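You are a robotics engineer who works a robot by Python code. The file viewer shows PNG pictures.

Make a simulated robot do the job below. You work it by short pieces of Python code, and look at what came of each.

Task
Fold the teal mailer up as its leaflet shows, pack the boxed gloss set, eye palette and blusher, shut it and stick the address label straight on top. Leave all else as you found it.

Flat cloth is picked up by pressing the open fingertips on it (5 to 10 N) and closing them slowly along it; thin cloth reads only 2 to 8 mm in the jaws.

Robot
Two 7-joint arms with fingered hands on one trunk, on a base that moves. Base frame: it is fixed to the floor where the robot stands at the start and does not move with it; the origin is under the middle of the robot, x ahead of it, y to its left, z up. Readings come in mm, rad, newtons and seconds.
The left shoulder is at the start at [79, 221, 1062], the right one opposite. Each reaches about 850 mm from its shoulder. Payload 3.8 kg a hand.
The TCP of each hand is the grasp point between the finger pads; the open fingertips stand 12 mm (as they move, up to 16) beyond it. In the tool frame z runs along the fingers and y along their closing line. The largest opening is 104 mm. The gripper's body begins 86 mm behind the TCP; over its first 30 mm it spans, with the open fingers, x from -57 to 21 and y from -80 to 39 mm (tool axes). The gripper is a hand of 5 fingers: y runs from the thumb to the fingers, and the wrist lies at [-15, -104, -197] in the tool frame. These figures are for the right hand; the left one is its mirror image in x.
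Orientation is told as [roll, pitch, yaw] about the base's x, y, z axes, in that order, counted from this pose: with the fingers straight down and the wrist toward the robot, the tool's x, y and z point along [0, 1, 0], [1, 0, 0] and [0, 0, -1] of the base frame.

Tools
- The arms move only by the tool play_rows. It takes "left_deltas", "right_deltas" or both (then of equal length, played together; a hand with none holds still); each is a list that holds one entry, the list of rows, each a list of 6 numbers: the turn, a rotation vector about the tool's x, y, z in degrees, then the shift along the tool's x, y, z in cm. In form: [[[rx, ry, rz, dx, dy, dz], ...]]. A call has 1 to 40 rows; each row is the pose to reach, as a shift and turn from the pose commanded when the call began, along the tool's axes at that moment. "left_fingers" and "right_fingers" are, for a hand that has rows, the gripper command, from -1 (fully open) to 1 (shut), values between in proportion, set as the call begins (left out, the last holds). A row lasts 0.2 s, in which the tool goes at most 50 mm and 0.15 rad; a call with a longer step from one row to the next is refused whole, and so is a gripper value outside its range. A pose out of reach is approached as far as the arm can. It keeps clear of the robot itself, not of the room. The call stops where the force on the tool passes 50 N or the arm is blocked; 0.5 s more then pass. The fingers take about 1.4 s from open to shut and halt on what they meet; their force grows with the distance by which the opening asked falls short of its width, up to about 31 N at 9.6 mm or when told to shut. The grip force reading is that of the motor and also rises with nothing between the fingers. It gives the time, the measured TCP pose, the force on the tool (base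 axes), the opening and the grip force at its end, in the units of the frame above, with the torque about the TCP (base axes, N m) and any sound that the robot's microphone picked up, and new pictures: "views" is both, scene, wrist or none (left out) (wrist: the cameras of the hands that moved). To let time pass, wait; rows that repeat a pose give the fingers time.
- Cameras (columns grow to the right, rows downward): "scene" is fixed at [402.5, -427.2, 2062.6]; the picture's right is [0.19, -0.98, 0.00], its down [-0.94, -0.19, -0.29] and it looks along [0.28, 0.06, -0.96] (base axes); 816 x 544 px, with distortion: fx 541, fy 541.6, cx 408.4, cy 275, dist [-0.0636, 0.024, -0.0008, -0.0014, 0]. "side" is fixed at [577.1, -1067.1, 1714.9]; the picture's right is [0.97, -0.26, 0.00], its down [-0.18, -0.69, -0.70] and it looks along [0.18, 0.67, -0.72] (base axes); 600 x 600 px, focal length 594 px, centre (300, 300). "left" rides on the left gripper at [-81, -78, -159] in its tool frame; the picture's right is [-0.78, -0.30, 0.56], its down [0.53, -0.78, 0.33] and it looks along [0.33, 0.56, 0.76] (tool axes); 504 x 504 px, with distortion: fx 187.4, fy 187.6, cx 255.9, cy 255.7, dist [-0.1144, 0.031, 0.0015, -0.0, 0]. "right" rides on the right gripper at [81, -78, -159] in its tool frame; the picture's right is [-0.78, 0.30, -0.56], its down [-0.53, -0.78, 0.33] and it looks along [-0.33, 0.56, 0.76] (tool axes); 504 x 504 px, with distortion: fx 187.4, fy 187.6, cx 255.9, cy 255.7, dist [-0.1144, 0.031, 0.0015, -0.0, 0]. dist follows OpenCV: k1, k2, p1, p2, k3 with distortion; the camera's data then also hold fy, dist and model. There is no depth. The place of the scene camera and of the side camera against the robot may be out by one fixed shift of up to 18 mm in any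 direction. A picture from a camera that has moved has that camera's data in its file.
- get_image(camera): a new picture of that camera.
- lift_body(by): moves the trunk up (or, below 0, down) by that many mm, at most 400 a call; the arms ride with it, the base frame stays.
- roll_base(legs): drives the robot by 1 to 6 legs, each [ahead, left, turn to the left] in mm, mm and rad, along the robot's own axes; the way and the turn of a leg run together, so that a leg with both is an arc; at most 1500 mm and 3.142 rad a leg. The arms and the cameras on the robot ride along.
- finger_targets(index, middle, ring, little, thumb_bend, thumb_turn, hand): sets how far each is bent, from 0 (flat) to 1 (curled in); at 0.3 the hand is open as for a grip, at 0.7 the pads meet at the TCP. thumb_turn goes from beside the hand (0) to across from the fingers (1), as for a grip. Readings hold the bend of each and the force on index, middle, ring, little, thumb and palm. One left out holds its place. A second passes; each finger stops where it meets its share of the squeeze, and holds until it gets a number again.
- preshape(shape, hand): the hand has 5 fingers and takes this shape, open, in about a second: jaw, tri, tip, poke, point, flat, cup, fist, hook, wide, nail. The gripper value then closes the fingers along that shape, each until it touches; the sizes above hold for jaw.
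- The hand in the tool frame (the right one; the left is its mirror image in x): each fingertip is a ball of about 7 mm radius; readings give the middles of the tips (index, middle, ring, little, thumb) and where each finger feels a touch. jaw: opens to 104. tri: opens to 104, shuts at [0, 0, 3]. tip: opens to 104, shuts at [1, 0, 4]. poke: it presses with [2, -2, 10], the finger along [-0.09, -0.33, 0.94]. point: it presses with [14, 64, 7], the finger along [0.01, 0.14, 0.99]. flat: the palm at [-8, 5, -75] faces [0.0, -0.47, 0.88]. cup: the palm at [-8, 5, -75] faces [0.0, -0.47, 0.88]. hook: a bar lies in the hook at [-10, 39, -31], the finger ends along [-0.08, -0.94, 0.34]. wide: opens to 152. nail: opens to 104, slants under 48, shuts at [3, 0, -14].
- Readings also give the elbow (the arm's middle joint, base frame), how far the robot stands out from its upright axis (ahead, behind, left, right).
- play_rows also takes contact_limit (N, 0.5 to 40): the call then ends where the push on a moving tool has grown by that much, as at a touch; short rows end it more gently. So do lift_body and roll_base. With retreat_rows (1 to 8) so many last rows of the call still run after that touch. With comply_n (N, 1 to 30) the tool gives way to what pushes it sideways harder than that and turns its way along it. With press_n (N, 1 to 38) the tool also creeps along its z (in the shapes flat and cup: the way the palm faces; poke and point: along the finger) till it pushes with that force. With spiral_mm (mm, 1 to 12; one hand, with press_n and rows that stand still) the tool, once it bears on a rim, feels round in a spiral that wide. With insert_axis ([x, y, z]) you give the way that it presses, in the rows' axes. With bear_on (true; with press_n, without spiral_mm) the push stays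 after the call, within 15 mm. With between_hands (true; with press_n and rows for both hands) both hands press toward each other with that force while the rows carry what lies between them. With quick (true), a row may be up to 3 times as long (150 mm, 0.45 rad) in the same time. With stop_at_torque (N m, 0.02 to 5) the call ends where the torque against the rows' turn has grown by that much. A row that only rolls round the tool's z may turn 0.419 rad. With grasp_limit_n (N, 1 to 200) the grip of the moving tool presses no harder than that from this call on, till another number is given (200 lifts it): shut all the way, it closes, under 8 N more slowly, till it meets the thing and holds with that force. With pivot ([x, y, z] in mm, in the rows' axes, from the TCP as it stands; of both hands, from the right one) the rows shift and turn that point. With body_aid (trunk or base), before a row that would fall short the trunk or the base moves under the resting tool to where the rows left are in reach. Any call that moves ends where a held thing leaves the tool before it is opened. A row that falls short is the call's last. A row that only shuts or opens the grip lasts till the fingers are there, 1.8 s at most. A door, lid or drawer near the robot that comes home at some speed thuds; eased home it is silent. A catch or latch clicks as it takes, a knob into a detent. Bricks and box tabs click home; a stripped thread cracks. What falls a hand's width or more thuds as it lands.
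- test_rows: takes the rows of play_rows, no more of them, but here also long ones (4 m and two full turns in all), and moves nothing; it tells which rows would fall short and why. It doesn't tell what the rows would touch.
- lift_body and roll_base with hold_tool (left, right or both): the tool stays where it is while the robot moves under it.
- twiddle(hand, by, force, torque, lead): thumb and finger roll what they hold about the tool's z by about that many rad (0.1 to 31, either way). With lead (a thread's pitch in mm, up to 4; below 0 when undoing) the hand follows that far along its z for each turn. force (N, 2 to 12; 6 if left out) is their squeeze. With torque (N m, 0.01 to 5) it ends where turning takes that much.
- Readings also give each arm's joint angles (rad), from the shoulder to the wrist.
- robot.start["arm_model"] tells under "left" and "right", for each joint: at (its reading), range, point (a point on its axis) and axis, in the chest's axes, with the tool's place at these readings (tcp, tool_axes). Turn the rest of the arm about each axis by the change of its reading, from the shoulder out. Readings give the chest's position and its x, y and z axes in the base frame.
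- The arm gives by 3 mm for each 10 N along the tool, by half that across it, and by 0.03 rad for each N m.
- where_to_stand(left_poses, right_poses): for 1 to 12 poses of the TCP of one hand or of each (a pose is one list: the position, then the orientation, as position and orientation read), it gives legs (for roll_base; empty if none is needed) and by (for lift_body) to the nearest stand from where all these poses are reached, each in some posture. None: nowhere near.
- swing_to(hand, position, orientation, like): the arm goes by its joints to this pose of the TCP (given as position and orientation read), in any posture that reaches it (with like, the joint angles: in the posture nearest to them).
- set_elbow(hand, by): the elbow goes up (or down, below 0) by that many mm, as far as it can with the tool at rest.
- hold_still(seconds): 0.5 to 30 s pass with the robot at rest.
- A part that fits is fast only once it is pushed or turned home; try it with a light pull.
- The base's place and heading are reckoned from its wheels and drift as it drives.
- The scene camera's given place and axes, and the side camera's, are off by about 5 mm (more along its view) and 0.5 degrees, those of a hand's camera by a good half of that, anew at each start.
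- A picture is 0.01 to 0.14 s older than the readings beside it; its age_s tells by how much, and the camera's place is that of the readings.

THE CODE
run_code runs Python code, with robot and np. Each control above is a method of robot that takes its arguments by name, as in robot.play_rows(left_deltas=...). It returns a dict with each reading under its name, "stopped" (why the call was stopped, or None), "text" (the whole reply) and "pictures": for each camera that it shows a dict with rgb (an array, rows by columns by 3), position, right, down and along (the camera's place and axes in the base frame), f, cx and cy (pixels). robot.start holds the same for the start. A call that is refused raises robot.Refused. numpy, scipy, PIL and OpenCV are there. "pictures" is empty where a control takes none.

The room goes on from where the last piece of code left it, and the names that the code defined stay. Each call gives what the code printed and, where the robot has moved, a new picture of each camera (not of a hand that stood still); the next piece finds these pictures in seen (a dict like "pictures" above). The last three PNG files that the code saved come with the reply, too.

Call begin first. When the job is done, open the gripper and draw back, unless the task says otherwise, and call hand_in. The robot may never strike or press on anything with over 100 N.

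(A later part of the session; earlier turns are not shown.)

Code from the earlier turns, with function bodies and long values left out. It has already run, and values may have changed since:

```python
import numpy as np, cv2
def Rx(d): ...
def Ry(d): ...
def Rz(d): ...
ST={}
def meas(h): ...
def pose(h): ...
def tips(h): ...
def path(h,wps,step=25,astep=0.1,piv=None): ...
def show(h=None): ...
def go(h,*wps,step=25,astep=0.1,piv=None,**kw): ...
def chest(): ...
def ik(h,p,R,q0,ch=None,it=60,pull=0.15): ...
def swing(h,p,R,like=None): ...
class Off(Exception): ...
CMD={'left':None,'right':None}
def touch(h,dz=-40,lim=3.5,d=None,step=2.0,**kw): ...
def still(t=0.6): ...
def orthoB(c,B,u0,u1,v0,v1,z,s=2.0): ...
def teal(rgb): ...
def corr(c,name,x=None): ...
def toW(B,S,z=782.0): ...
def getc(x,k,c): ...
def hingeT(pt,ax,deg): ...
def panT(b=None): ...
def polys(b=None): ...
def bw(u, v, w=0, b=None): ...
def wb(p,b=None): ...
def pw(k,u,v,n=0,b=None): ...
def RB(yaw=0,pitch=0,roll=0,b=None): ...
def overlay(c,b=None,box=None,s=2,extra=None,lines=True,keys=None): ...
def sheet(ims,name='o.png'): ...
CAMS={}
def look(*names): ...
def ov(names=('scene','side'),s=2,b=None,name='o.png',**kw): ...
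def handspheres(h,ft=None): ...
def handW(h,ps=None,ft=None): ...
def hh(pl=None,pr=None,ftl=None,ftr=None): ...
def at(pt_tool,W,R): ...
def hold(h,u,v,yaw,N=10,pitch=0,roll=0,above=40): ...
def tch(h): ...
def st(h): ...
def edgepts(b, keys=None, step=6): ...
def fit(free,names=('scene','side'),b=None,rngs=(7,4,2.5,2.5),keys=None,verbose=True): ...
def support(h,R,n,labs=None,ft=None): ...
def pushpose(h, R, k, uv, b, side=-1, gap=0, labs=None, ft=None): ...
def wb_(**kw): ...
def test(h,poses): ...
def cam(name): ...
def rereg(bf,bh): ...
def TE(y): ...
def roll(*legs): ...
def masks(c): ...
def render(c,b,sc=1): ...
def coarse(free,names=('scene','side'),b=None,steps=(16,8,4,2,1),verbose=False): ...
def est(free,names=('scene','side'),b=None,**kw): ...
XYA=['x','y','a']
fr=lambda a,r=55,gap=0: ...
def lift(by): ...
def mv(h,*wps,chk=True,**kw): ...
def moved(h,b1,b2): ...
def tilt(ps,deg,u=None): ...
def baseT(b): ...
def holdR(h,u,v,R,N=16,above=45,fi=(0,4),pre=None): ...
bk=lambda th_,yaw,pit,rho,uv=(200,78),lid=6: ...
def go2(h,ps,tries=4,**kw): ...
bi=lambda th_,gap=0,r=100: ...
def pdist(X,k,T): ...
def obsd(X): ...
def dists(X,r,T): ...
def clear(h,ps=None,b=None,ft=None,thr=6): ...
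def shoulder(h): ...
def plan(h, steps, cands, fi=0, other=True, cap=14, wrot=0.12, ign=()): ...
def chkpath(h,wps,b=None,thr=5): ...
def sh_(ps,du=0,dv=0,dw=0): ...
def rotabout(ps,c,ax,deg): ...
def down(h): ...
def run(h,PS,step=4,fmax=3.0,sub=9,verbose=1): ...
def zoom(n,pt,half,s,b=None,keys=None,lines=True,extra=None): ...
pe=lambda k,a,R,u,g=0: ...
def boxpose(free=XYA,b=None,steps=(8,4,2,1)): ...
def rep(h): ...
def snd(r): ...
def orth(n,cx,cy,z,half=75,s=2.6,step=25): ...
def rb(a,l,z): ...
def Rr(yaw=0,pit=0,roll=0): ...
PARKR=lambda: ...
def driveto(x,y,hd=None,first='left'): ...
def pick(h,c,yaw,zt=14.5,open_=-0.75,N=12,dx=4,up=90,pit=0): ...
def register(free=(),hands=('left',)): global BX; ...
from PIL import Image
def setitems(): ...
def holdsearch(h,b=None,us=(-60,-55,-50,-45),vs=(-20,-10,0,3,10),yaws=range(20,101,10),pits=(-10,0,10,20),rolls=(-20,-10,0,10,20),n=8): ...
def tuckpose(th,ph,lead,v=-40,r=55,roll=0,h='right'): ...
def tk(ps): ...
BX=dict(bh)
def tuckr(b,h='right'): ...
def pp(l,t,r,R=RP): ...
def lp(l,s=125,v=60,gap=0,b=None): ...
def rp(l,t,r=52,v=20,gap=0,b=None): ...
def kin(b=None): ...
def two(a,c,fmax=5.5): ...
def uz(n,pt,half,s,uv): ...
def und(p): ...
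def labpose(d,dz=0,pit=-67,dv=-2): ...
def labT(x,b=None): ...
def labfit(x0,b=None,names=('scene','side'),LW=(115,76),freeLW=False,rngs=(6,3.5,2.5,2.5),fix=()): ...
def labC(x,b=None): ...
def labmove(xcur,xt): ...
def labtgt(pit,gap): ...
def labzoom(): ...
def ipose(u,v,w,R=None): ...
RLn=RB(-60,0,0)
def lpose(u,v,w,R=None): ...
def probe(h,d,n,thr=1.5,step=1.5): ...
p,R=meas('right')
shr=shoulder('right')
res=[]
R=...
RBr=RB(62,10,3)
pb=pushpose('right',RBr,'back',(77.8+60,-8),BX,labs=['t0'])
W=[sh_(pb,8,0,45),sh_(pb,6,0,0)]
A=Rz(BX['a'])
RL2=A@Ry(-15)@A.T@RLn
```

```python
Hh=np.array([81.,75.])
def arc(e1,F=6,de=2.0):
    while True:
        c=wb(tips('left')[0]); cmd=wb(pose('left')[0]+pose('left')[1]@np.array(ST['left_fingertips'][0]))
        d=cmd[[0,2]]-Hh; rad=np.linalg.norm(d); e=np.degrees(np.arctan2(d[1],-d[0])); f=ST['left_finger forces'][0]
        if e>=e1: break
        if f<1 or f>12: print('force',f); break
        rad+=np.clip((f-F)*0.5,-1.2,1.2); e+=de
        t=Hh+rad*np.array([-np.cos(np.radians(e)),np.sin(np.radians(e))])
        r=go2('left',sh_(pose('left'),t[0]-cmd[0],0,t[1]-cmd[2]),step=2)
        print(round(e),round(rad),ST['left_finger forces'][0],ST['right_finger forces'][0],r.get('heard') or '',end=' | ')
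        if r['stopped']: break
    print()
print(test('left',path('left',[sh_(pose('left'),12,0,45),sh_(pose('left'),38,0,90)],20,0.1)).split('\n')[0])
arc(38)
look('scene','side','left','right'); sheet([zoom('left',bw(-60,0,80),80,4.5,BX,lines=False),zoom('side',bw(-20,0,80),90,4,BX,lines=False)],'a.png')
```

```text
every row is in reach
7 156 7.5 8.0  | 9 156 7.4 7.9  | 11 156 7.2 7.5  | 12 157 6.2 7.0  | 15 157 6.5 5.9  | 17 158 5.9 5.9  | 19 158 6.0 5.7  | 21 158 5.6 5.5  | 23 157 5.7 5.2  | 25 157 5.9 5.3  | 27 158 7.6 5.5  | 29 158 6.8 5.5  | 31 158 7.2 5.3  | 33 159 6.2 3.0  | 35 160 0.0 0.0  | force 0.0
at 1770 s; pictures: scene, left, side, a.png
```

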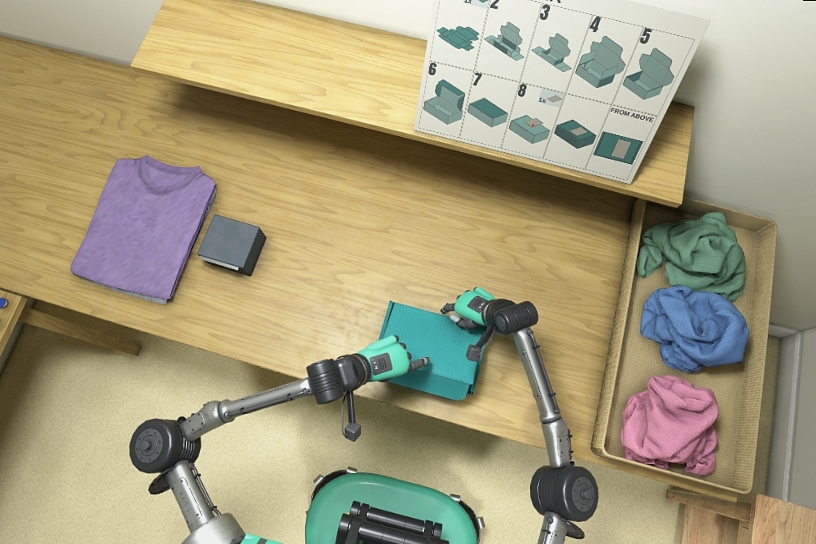

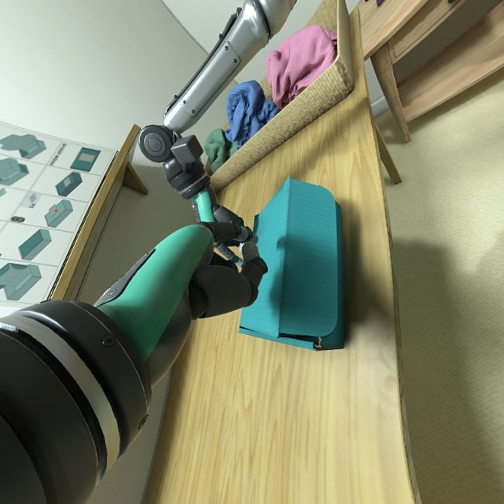

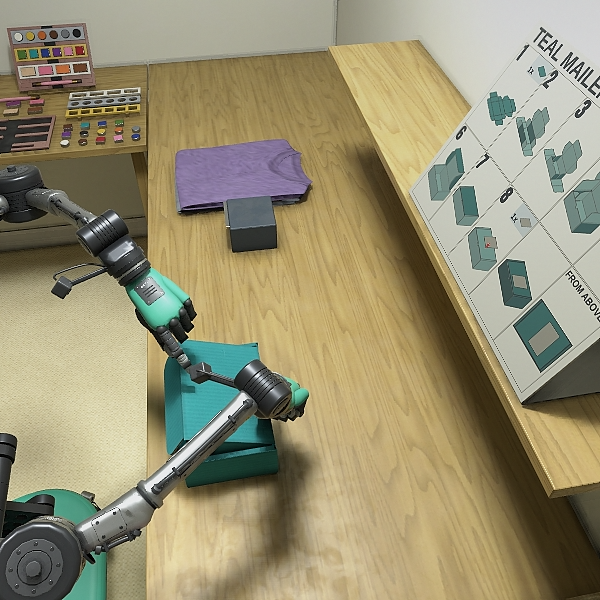

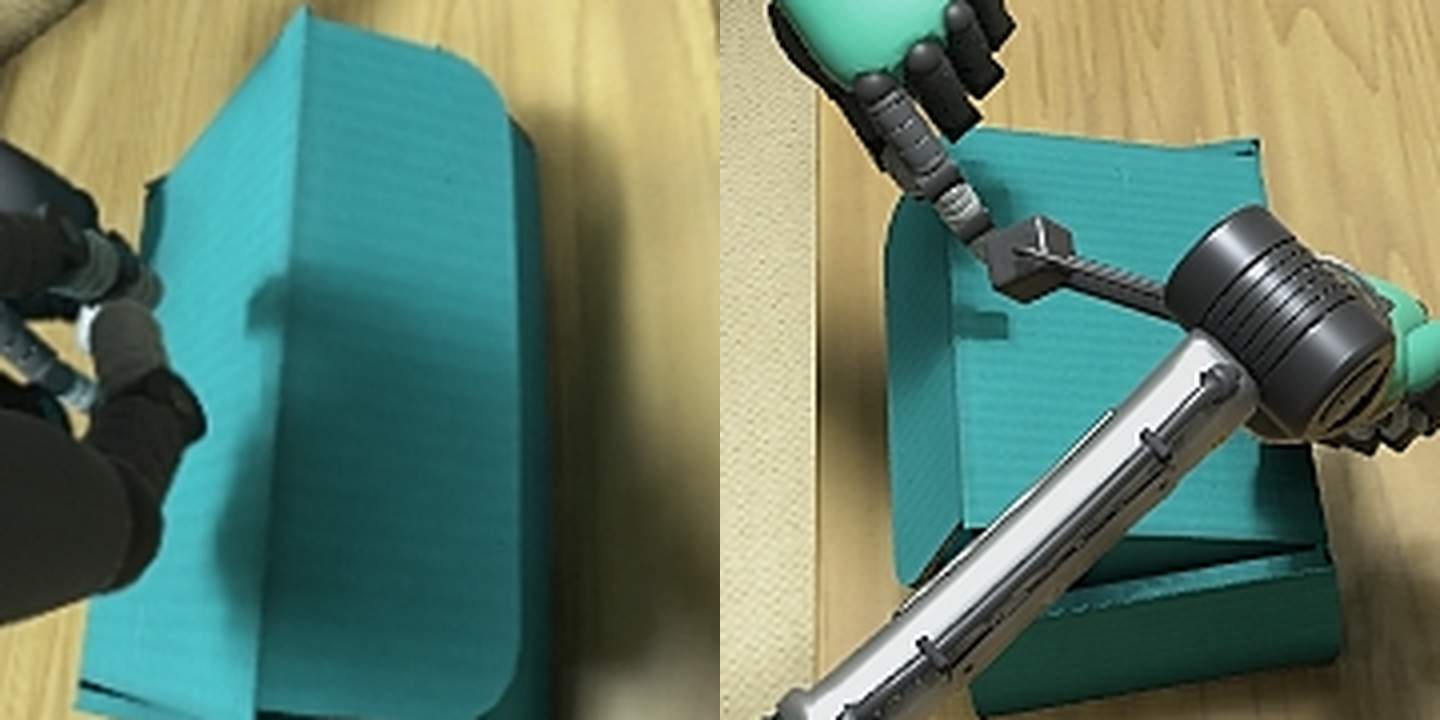

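```python
p,R=pose('right')
go2('right',sh_((p,R),8,0,0),step=4); mv('right',sh_((p,R),8,-20,70),(bw(20,-220,160),RB(70,-5)),(bw(-70,-230,100),RB(65,-25)))
mv('left',sh_(pose('left'),0,30,30),(bw(-80,230,110),RB(-65,-25)))
look('scene','side','left','right')
b=est(XYA+['lid','tuck'],b=wb_(lid=68,tuck=68))
sheet([zoom('left',bw(-40,0,80),80,4.5,b,lines=False),zoom('right',bw(-40,0,80),80,4.5,b,lines=False)],'a.png')
sheet([zoom('scene',bw(-20,0,80),80,4.5,b),zoom('side',bw(-20,0,80),90,4,b)],'b.png')
```

```text
fit {'x': 598.2, 'y': -460.9, 'a': -5.0, 'lid': (66.6, 88), 'tuck': (80.0, 78)} n 520 med 0.22
at 1776 s; pictures: scene, right, left, side, a.png, b.png
```

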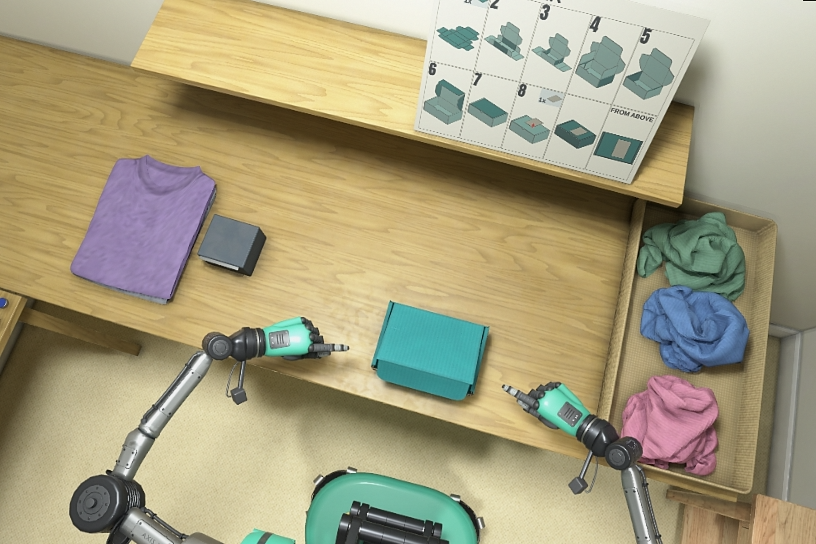

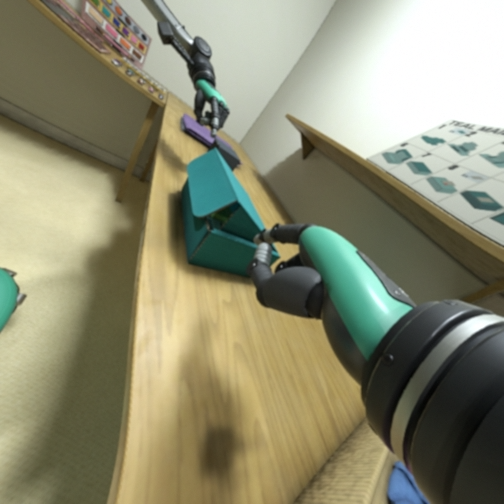

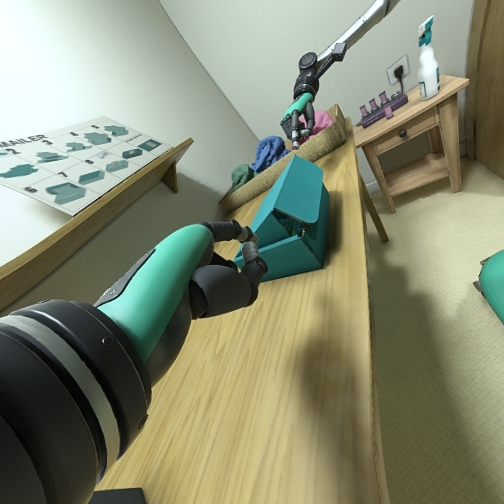

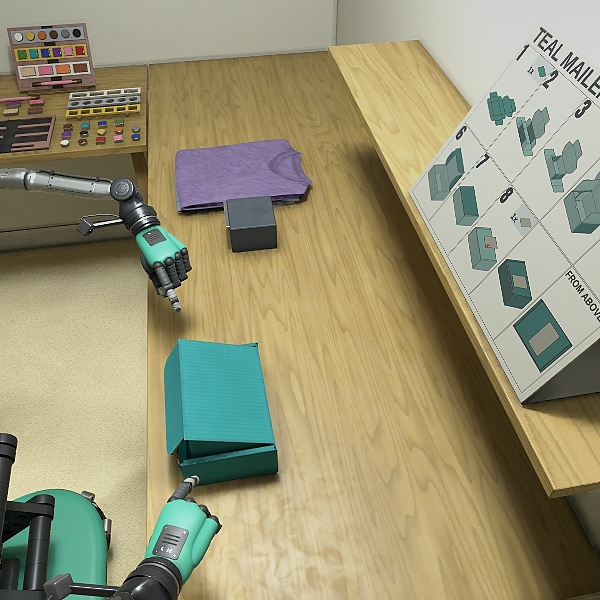

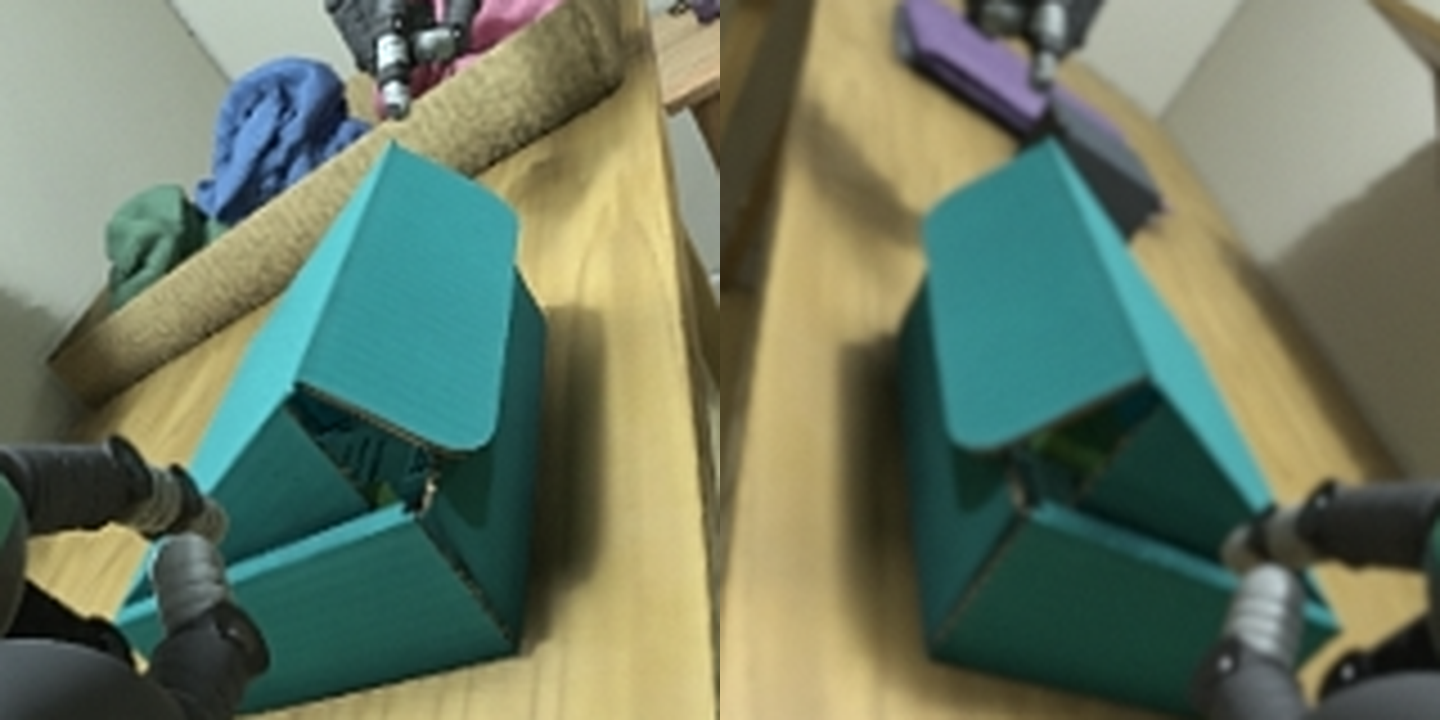

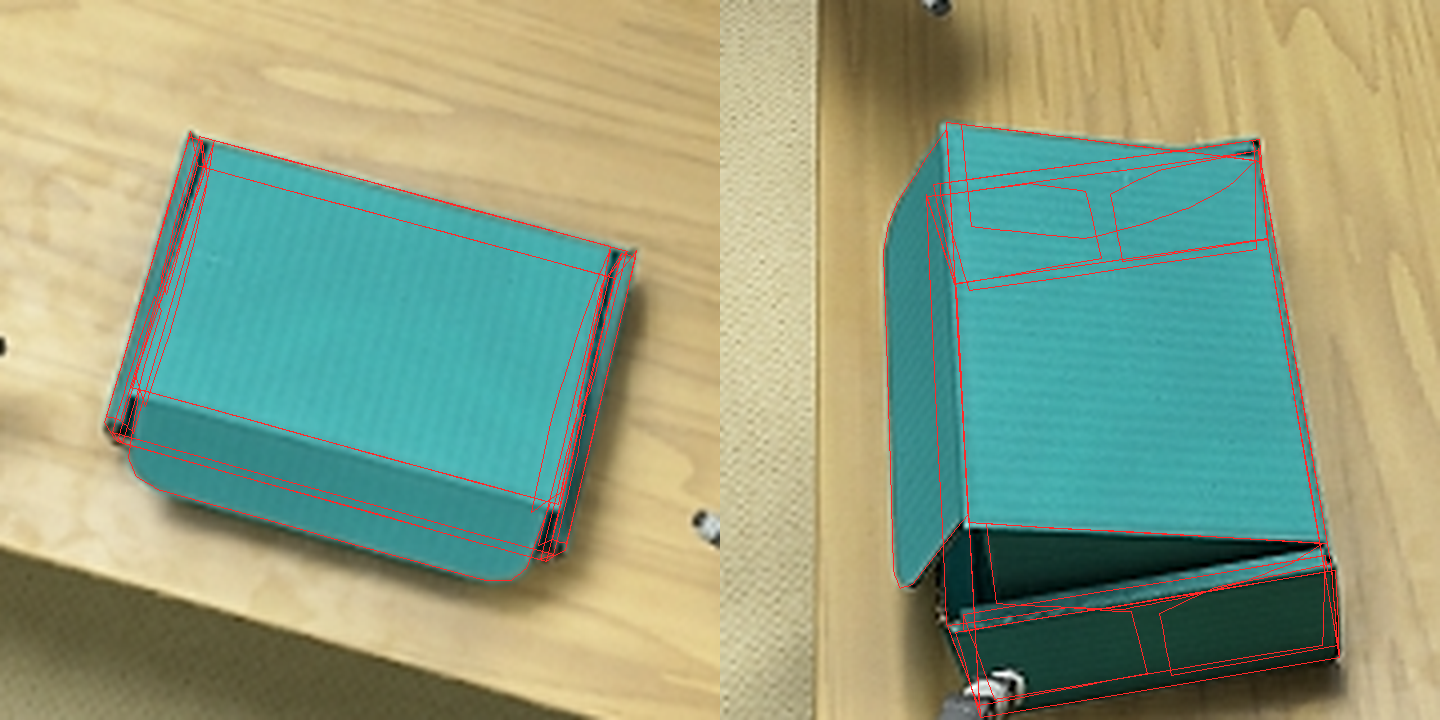

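```python
BX.update(x=b['x'],y=b['y'],a=b['a'],lid=b['lid'],tuck=b['tuck'])
show()
look('left','right')
def bright(im,g=0.55): return Image.fromarray((255*(np.array(im)/255.)**g).astype(np.uint8))
sheet([bright(zoom('left',bw(-60,104,100),24,15,BX,lines=False)),bright(zoom('right',bw(-60,-104,100),24,15,BX,lines=False))],'a.png')
```

```text
L p [ 543.5 -224.2  892.6] o [  0.3 -25.3 -69.8] F [ 0.5  0.3 -0.1] open 96.1 ff [0.0, 0.0, 0.0, 0.1, 0.0, 0.0] q [ 54  80 -49 103 138 -50 -71]
R p [ 514.7 -687.   882.9] o [  0.3 -24.8  60. ] F [-0.3 -0.2  2.1] open 0.0 ff [0.1, 0.0, 0.0, 0.1, 0.0, 0.0] q [ 31  70 -23 109 118 -49 -54]
at 1776 s; pictures: a.png
```

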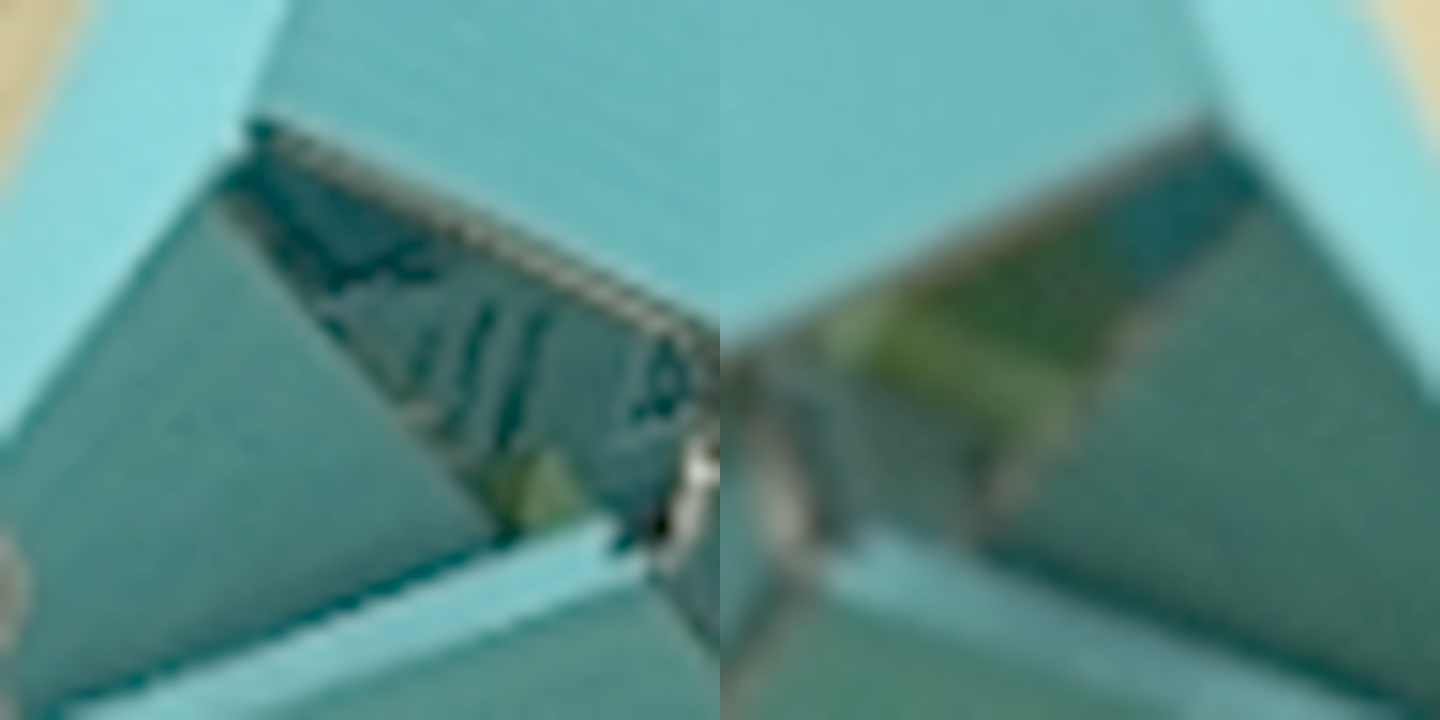

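```python
A=Rz(BX['a'])
def Rcup(yaw=0,tilt=0,spin=0):
    Rb=np.array([[0,0,-1],[1,0,0],[0,-1,0]],float).T   # columns: tool x=-w, y=+u, z=-v
    return A@Rz(yaw)@Rx(tilt)@Ry(spin)@Rb
def lidpt(l,s=149,d=21,v=94):
    T=panT(wb_(lid=l))['lid']; return T[:3,:3]@np.array([152.8+s,v,d])+T[:3,3]
print(np.round(wb(lidpt(66))),np.round(wb(lidpt(-35))),np.linalg.det(Rcup()))
ftl=np.array(ST['left_fingertips'][0])
for cand in [(0,0,0),(8,0,0),(8,10,0),(8,10,20),(8,10,35),(8,-10,20)]:
    R=Rcup(*cand); q=ST['left_joint angles']; print(cand,'dir',np.round(A.T@R@[0,0.14,0.99],2))
    for l in (66,30,0,-38):
        ps=(lidpt(l)-R@ftl,R); q,e,mg=ik('left',*ps,q,it=60)
        print('  ',l,clear('left',ps,wb_(lid=l),thr=6),np.round(wb(ps[0]+R@[15,-104,-197])),round(e),round(mg))
```

```text
[-69.  94. 114.] [142.  94. 210.] 1.0
(0, 0, 0) dir [ 0.1 -1.   0. ]
   66 {'tuck:t0': -2, 'tuck:f0': -2, 'wingL:t0': 6, 'wingL:f0': 2} [-235.  291.   85.] 0 27
   30 {'tuck:t0': -2, 'tuck:f0': -2, 'wingL:t0': 6, 'wingL:f0': 2} [-184.  291.  163.] 0 27
   0 {'tuck:t0': -2, 'tuck:f0': -1, 'wingL:t0': 6, 'wingL:f0': 1} [-113.  291.  195.] 0 40
   -38 {'tuck:t0': -2, 'tuck:f0': 0, 'wingL:t0': 6, 'wingL:f0': 0} [-17. 291. 178.] 0 42
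(8, 0, 0) dir [ 0.3 -1.   0. ]
   66 {'tuck:t0': -2, 'tuck:f0': -3, 'wingL:t0': 6, 'wingL:f0': 4} [-261.  266.   85.] 0 21
   30 {'tuck:t0': -2, 'tuck:f0': -2, 'wingL:t0': 6, 'wingL:f0': 3} [-210.  266.  163.] 0 21
   0 {'tuck:t0': -2, 'tuck:f0': -1, 'wingL:t0': 6, 'wingL:f0': 2} [-139.  266.  195.] 0 33
   -38 {'tuck:t0': -2, 'tuck:f0': 1, 'wingL:t4': 4, 'wingL:t0': 6, 'wingL:th': 6, 'wingL:f0': 0} [-42. 266. 178.] 0 45
(8, 10, 0) dir [ 0.3 -0.9 -0.2]
   66 {'tuck:t0': -2, 'tuck:f0': -4, 'wingL:t0': 6, 'wingL:f0': 4} [-261.  268.  120.] 0 16
   30 {'tuck:t0': -2, 'tuck:f0': -4, 'wingL:t0': 6, 'wingL:f0': 4} [-210.  268.  198.] 0 18
   0 {'tuck:t0': -2, 'tuck:t4': 6, 'tuck:f0': -3, 'wingL:t0': 6, 'wingL:f0': 3} [-139.  268.  229.] 0 31
   -38 {'tuck:t0': -2, 'tuck:f0': -1, 'wingL:t4': 5, 'wingL:t0': 6, 'wingL:th': 5, 'wingL:f0': 2} [-43. 268. 212.] 0 56
(8, 10, 20) dir [ 0.3 -0.9 -0.2]
   66 {'tuck:t0': -2, 'tuck:f0': -5, 'wingL:t0': 6, 'wingL:f0': 4} [-259.  258.  177.] 0 10
   30 {'tuck:t0': -2, 'tuck:f0': -4, 'wingL:t0': 6, 'wingL:f0': 5} [-209.  258.  255.] 366 0
   0 {'tuck:t0': -2, 'tuck:t4': 6, 'tuck:f0': -3, 'wingL:t0': 6, 'wingL:f0': 4} [-138.  258.  287.] 0 29
   -38 {'tuck:t0': -2, 'tuck:f0': -1, 'wingL:t0': 6, 'wingL:f0': 2} [-41. 258. 270.] 0 53
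(8, 10, 35) dir [ 0.2 -0.9 -0.2]
   66 {'tuck:t0': -2, 'tuck:f0': -5, 'wingL:t0': 6, 'wingL:f0': 4} [-245.  252.  219.] 0 9
   30 {'tuck:t0': -2, 'tuck:f0': -4, 'wingL:t0': 6, 'wingL:f0': 5} [-195.  252.  297.] 0 16
   0 {'tuck:t0': -2, 'tuck:f0': -3, 'wingL:t0': 6, 'wingL:f0': 4} [-123.  252.  328.] 0 32
   -38 {'tuck:t0': -2, 'tuck:f0': -1, 'wingL:t0': 6, 'wingL:f0': 2} [-27. 252. 311.] 0 57
(8, -10, 20) dir [ 0.3 -1.   0.1]
   66 {'tuck:t0': -2, 'tuck:f0': -3, 'wingL:t0': 6, 'wingL:f0': 4} [-261.  268.  109.] 0 18
   30 {'tuck:t0': -2, 'tuck:f0': -1, 'wingL:t0': 6, 'wingL:f0': 2} [-210.  268.  187.] 0 19
   0 {'tuck:t0': -2, 'tuck:f0': 0, 'wingL:t0': 6, 'wingL:f0': 0} [-139.  268.  219.] 0 31
   -38 {'tuck:t0': -2, 'tuck:f0': 1, 'wingL:t0': 6, 'wingL:f0': -2} [-43. 268. 202.] 0 49
at 1776 s; pictures: none, as the robot has not moved
```

```python
look('scene','side','left','right')
show()
sheet([zoom('scene',bw(0,0,60),90,4,lines=False),zoom('side',bw(0,0,60),90,4,lines=False)],'o.png')
Image.fromarray(CAMS['scene']['rgb']).save('sc.png')
```

```text
L p [ 543.5 -224.2  892.6] o [  0.3 -25.3 -69.8] F [ 0.5  0.3 -0.1] open 96.1 ff [0.0, 0.0, 0.0, 0.1, 0.0, 0.0] q [ 54  80 -49 103 138 -50 -71]
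R p [ 514.7 -687.   882.9] o [  0.3 -24.8  60. ] F [-0.3 -0.2  2.1] open 0.0 ff [0.1, 0.0, 0.0, 0.1, 0.0, 0.0] q [ 31  70 -23 109 118 -49 -54]
at 1776 s; pictures: o.png, sc.png
```

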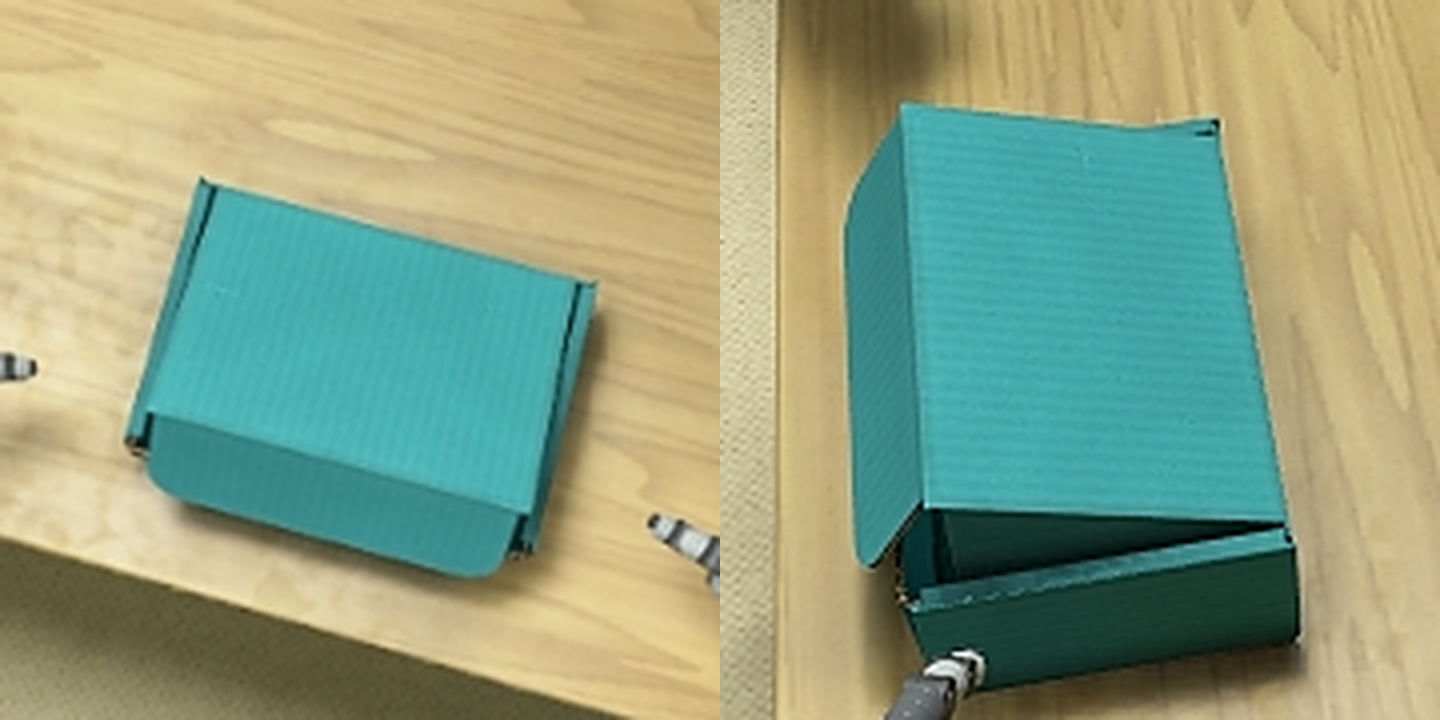

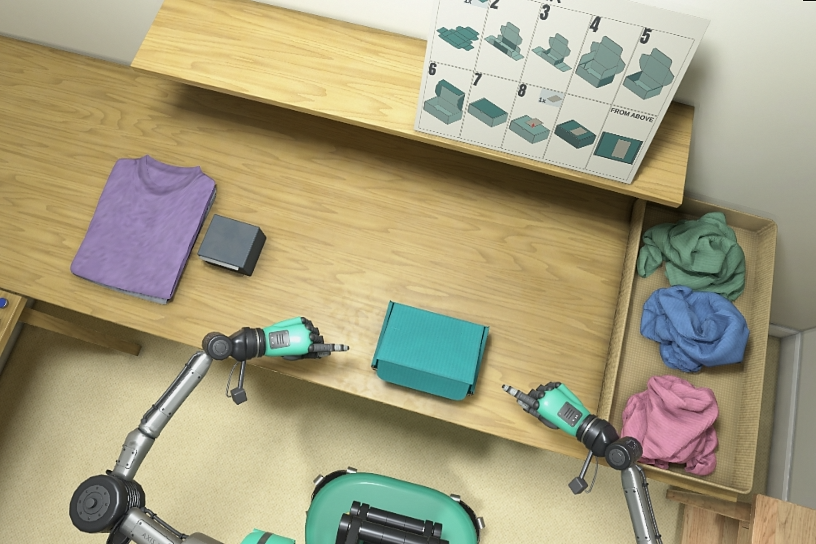

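```python
BX=fit(XYA+['lid','tuck'])
RH=RB(80,-20)
wR=[ipose(-68,-150,115,RH),ipose(-68,-114,100,RH),ipose(-68,-114,88,RH)]
print(chkpath('right',wR)); print(test('right',path('right',wR,60,0.25)).split('\n')[0])
RC=Rcup(0,0,0); ftl=np.array(ST['left_fingertips'][0]); print(ftl)
def lidps(l,s=146.5,d=21,v=94,R=None):
    R=RC if R is None else R
    return (lidpt(l,s,d,v)-R@ftl,R)
wL=[lidps(BX['lid'],v=200),lidps(BX['lid'],v=130)]
print(chkpath('left',wL)); print(test('left',path('left',wL,60,0.25)).split('\n')[0])
print(wb(lidpt(BX['lid'],146.5,21,94)), clear('left',lidps(BX['lid'])))
for l in [55,40,20,0,-20,-38]:
    ps=lidps(l); q,e,mg=ik('left',*ps,ST['left_joint angles']); print(l,np.round(wb(lidpt(l,146.5))),clear('left',ps,wb_(lid=l)),round(e),round(mg),np.round(np.degrees(q)))
```

```text
fit {'x': 598.2, 'y': -460.9, 'a': -5.0, 'lid': (66.6, 88), 'tuck': (80.0, 78)} n 517 med 0.21
{'outR:t0': 5, 'spR:t0': 4, 'inR:t0': 4}
every row is in reach
[-13.8  62.   -0.1]
{}
every row is in reach
[-67.   94.  111.4] {'tuck:t0': 1, 'tuck:f0': 0, 'wingL:t0': 4, 'wingL:f0': 0}
55 [-57.  94. 140.] {'tuck:t0': 1, 'tuck:f0': 0, 'wingL:t0': 4, 'wingL:f0': 0} 0 26 [ -2.  32.   2. 118. 110. -42.  17.]
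40 [-35.  94. 172.] {'tuck:t0': 1, 'tuck:f0': 0, 'wingL:t0': 4, 'wingL:f0': 0} 0 26 [  5.  37.  -1. 118. 109. -40.  24.]
20 [  4.  94. 204.] {'tuck:t0': 1, 'tuck:f0': 1, 'wingL:t0': 4, 'wingL:f0': -1} 0 31 [ 16.  40.  -6. 113. 109. -38.  30.]
0 [ 53.  94. 221.] {'tuck:t0': 1, 'tuck:f0': 1, 'wingL:t0': 4, 'wingL:f0': -1} 0 40 [ 29.  39. -13. 104. 109. -39.  31.]
-20 [104.  94. 220.] {'tuck:t0': 1, 'tuck:f0': 2, 'wingL:t0': 4, 'wingL:f0': -2} 0 53 [ 39.  33. -16.  91. 108. -44.  28.]
-38 [148.  94. 205.] {'tuck:t0': 1, 'tuck:f0': 2, 'wingL:t0': 4, 'wingL:f0': -2} 0 49 [ 46.  26. -16.  76. 107. -48.  21.]
at 1776 s; pictures: scene, side
```

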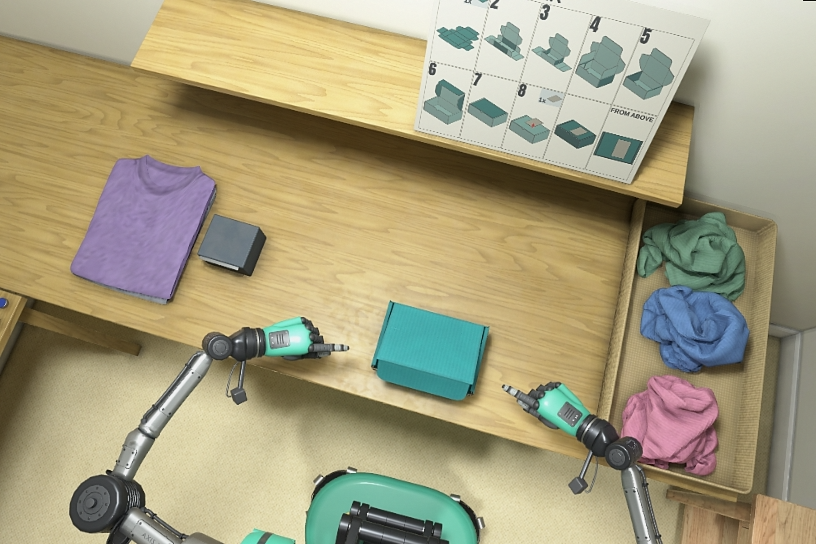

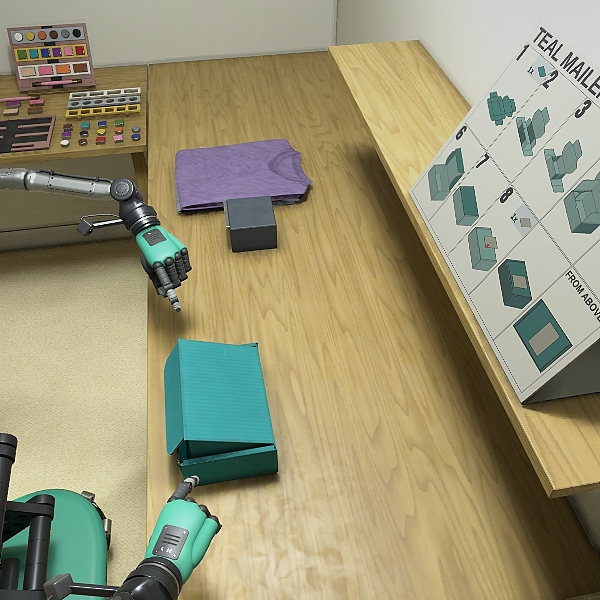

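```python
wR=[ipose(-68,-150,115,RH),ipose(-68,-115,100,RH),ipose(-68,-115,89,RH)]
print([clear('right',ipose(-68,-115,83,RH),wb_(lid=l)) for l in (66,55,45,35)])
mv('left',*wL)
mv('right',*wR[:2]); go('right',wR[2],step=5,quiet=True)
probe('right',(0,0,-1),10,thr=3.5,step=1.5)
print(np.round(wb(tips('right')[0]),1), np.round(wb(tips('left')[0]),1))
look('scene','side','left','right')
sheet([zoom('scene',bw(0,0,60),90,4,lines=False),zoom('side',bw(0,0,60),90,4,lines=False)],'o.png')
sheet([bright(zoom('left',bw(-67,105,111),70,5,lines=False)),bright(zoom('right',bw(-67,-105,90),70,5,lines=False))],'a.png')
```

```text
[{'feR:t0': 2, 'outR:t0': 0, 'spR:t0': -1, 'inR:t0': 0}, {'feR:t0': 2, 'outR:t0': 0, 'spR:t0': -1, 'inR:t0': 0}, {'feR:t0': 2, 'outR:t0': 0, 'spR:t0': -1, 'inR:t0': 0}, {'feR:t0': 2, 'outR:t0': 0, 'spR:t0': -1, 'inR:t0': 0}]
R tips [[-67.6, -114.4, 81.1], [-77.5, -154.0, 94.7]] F [0.2 0.3 5.6] ff [5.0, 0.0, 0.0, 0.1, 0.0, 0.1] touch {0: array([ -68.2, -114.5,   77.8])}
[ -67.6 -114.4   81.1] [-69.1 129.  111.1]
at 1787 s; pictures: scene, right, left, side, o.png, a.png
```

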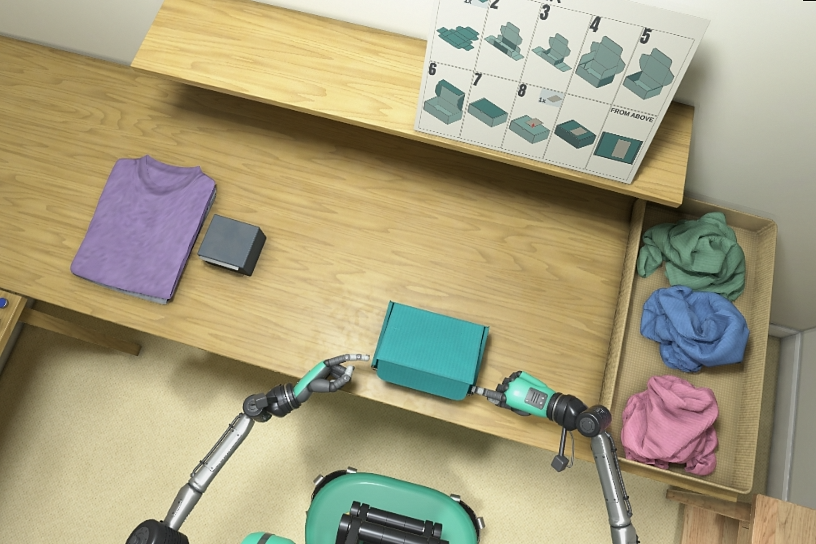

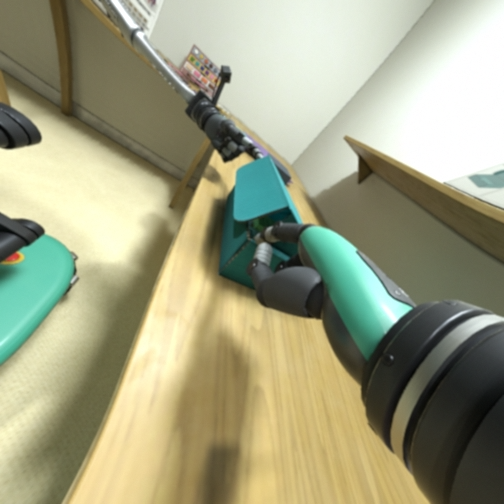

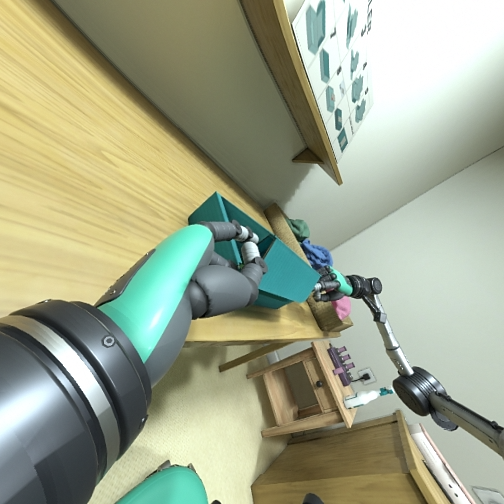

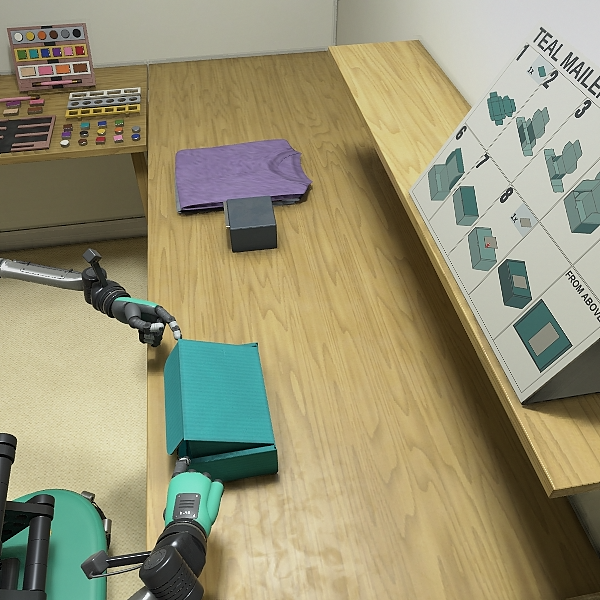

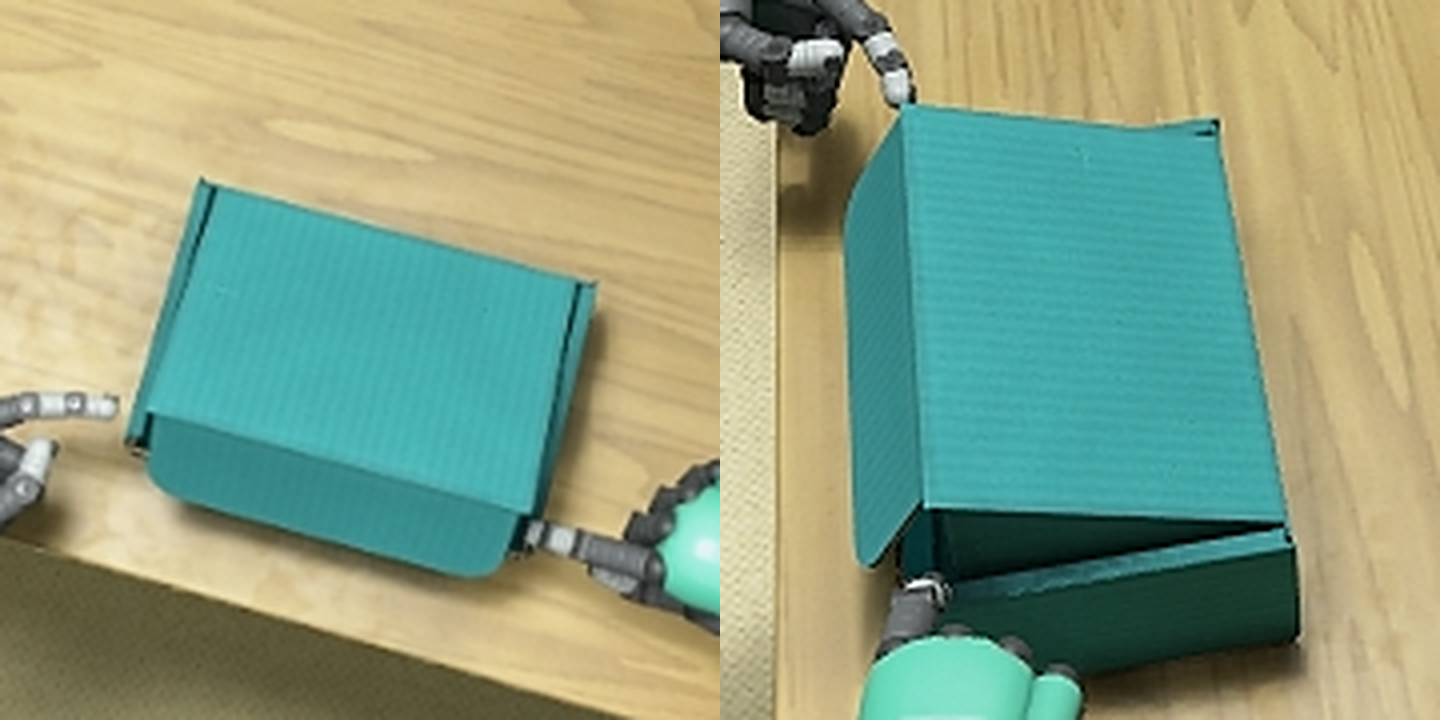

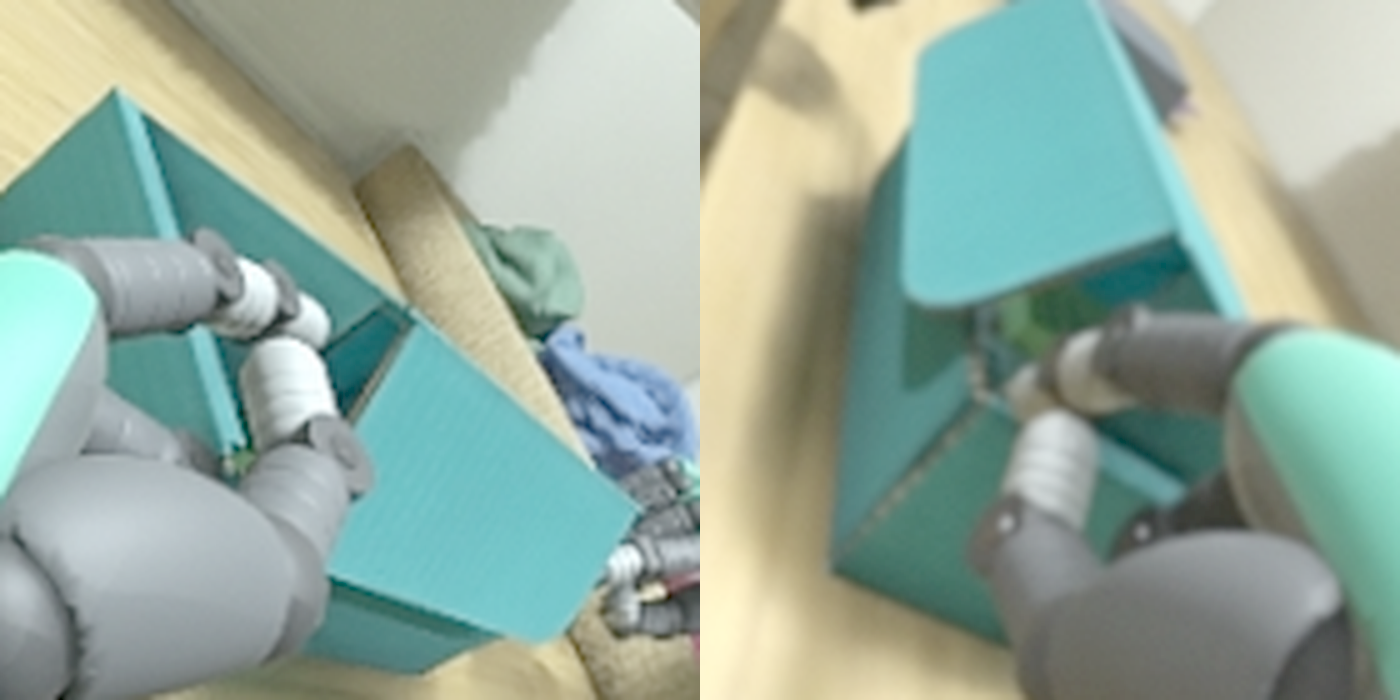

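```python
ok=run('left',[lidps(66.6,s=147,d=26,v=112),lidps(66.6,s=147,d=26,v=92)],fmax=2.5)
if ok: ok=run('left',[lidps(l,s=147,d=22,v=92) for l in (64,60,55,50)],fmax=4)
st('right')
look('scene','side')
BX=est(XYA+['lid','tuck'],b=wb_(lid=52))
sheet([zoom('scene',bw(0,0,90),90,4,lines=False),zoom('side',bw(0,0,90),90,4,lines=False)],'o.png')
```

```text
[-69. 112. 109.] {} 
  [-70.  93. 107.] {0: (0.3, [-62, 89, 103])} 
  [-66.  93. 119.] {0: (0.8, [-72, 102, 122])} 
  [-62.  92. 129.] {0: (0.5, [-69, 101, 131])} 
  [-58.  93. 138.] {0: (1.7, [-52, 107, 137])} 
  [-48.  91. 150.] {0: (2.0, [-51, 100, 153])} 
R tips [[-68.9, -115.8, 80.4], [-78.4, -153.3, 94.9]] F [ 0.5 -1.1  6.1] ff [5.4, 0.0, 0.1, 0.1, 0.1, 0.0] touch {0: array([ -69.9, -114.2,   76.1])}
fit {'x': 598.2, 'y': -460.8, 'a': -4.9, 'lid': (51.5, 89), 'tuck': (75.0, 72)} n 483 med 0.23
at 1798 s; pictures: scene, left, side, o.png
```

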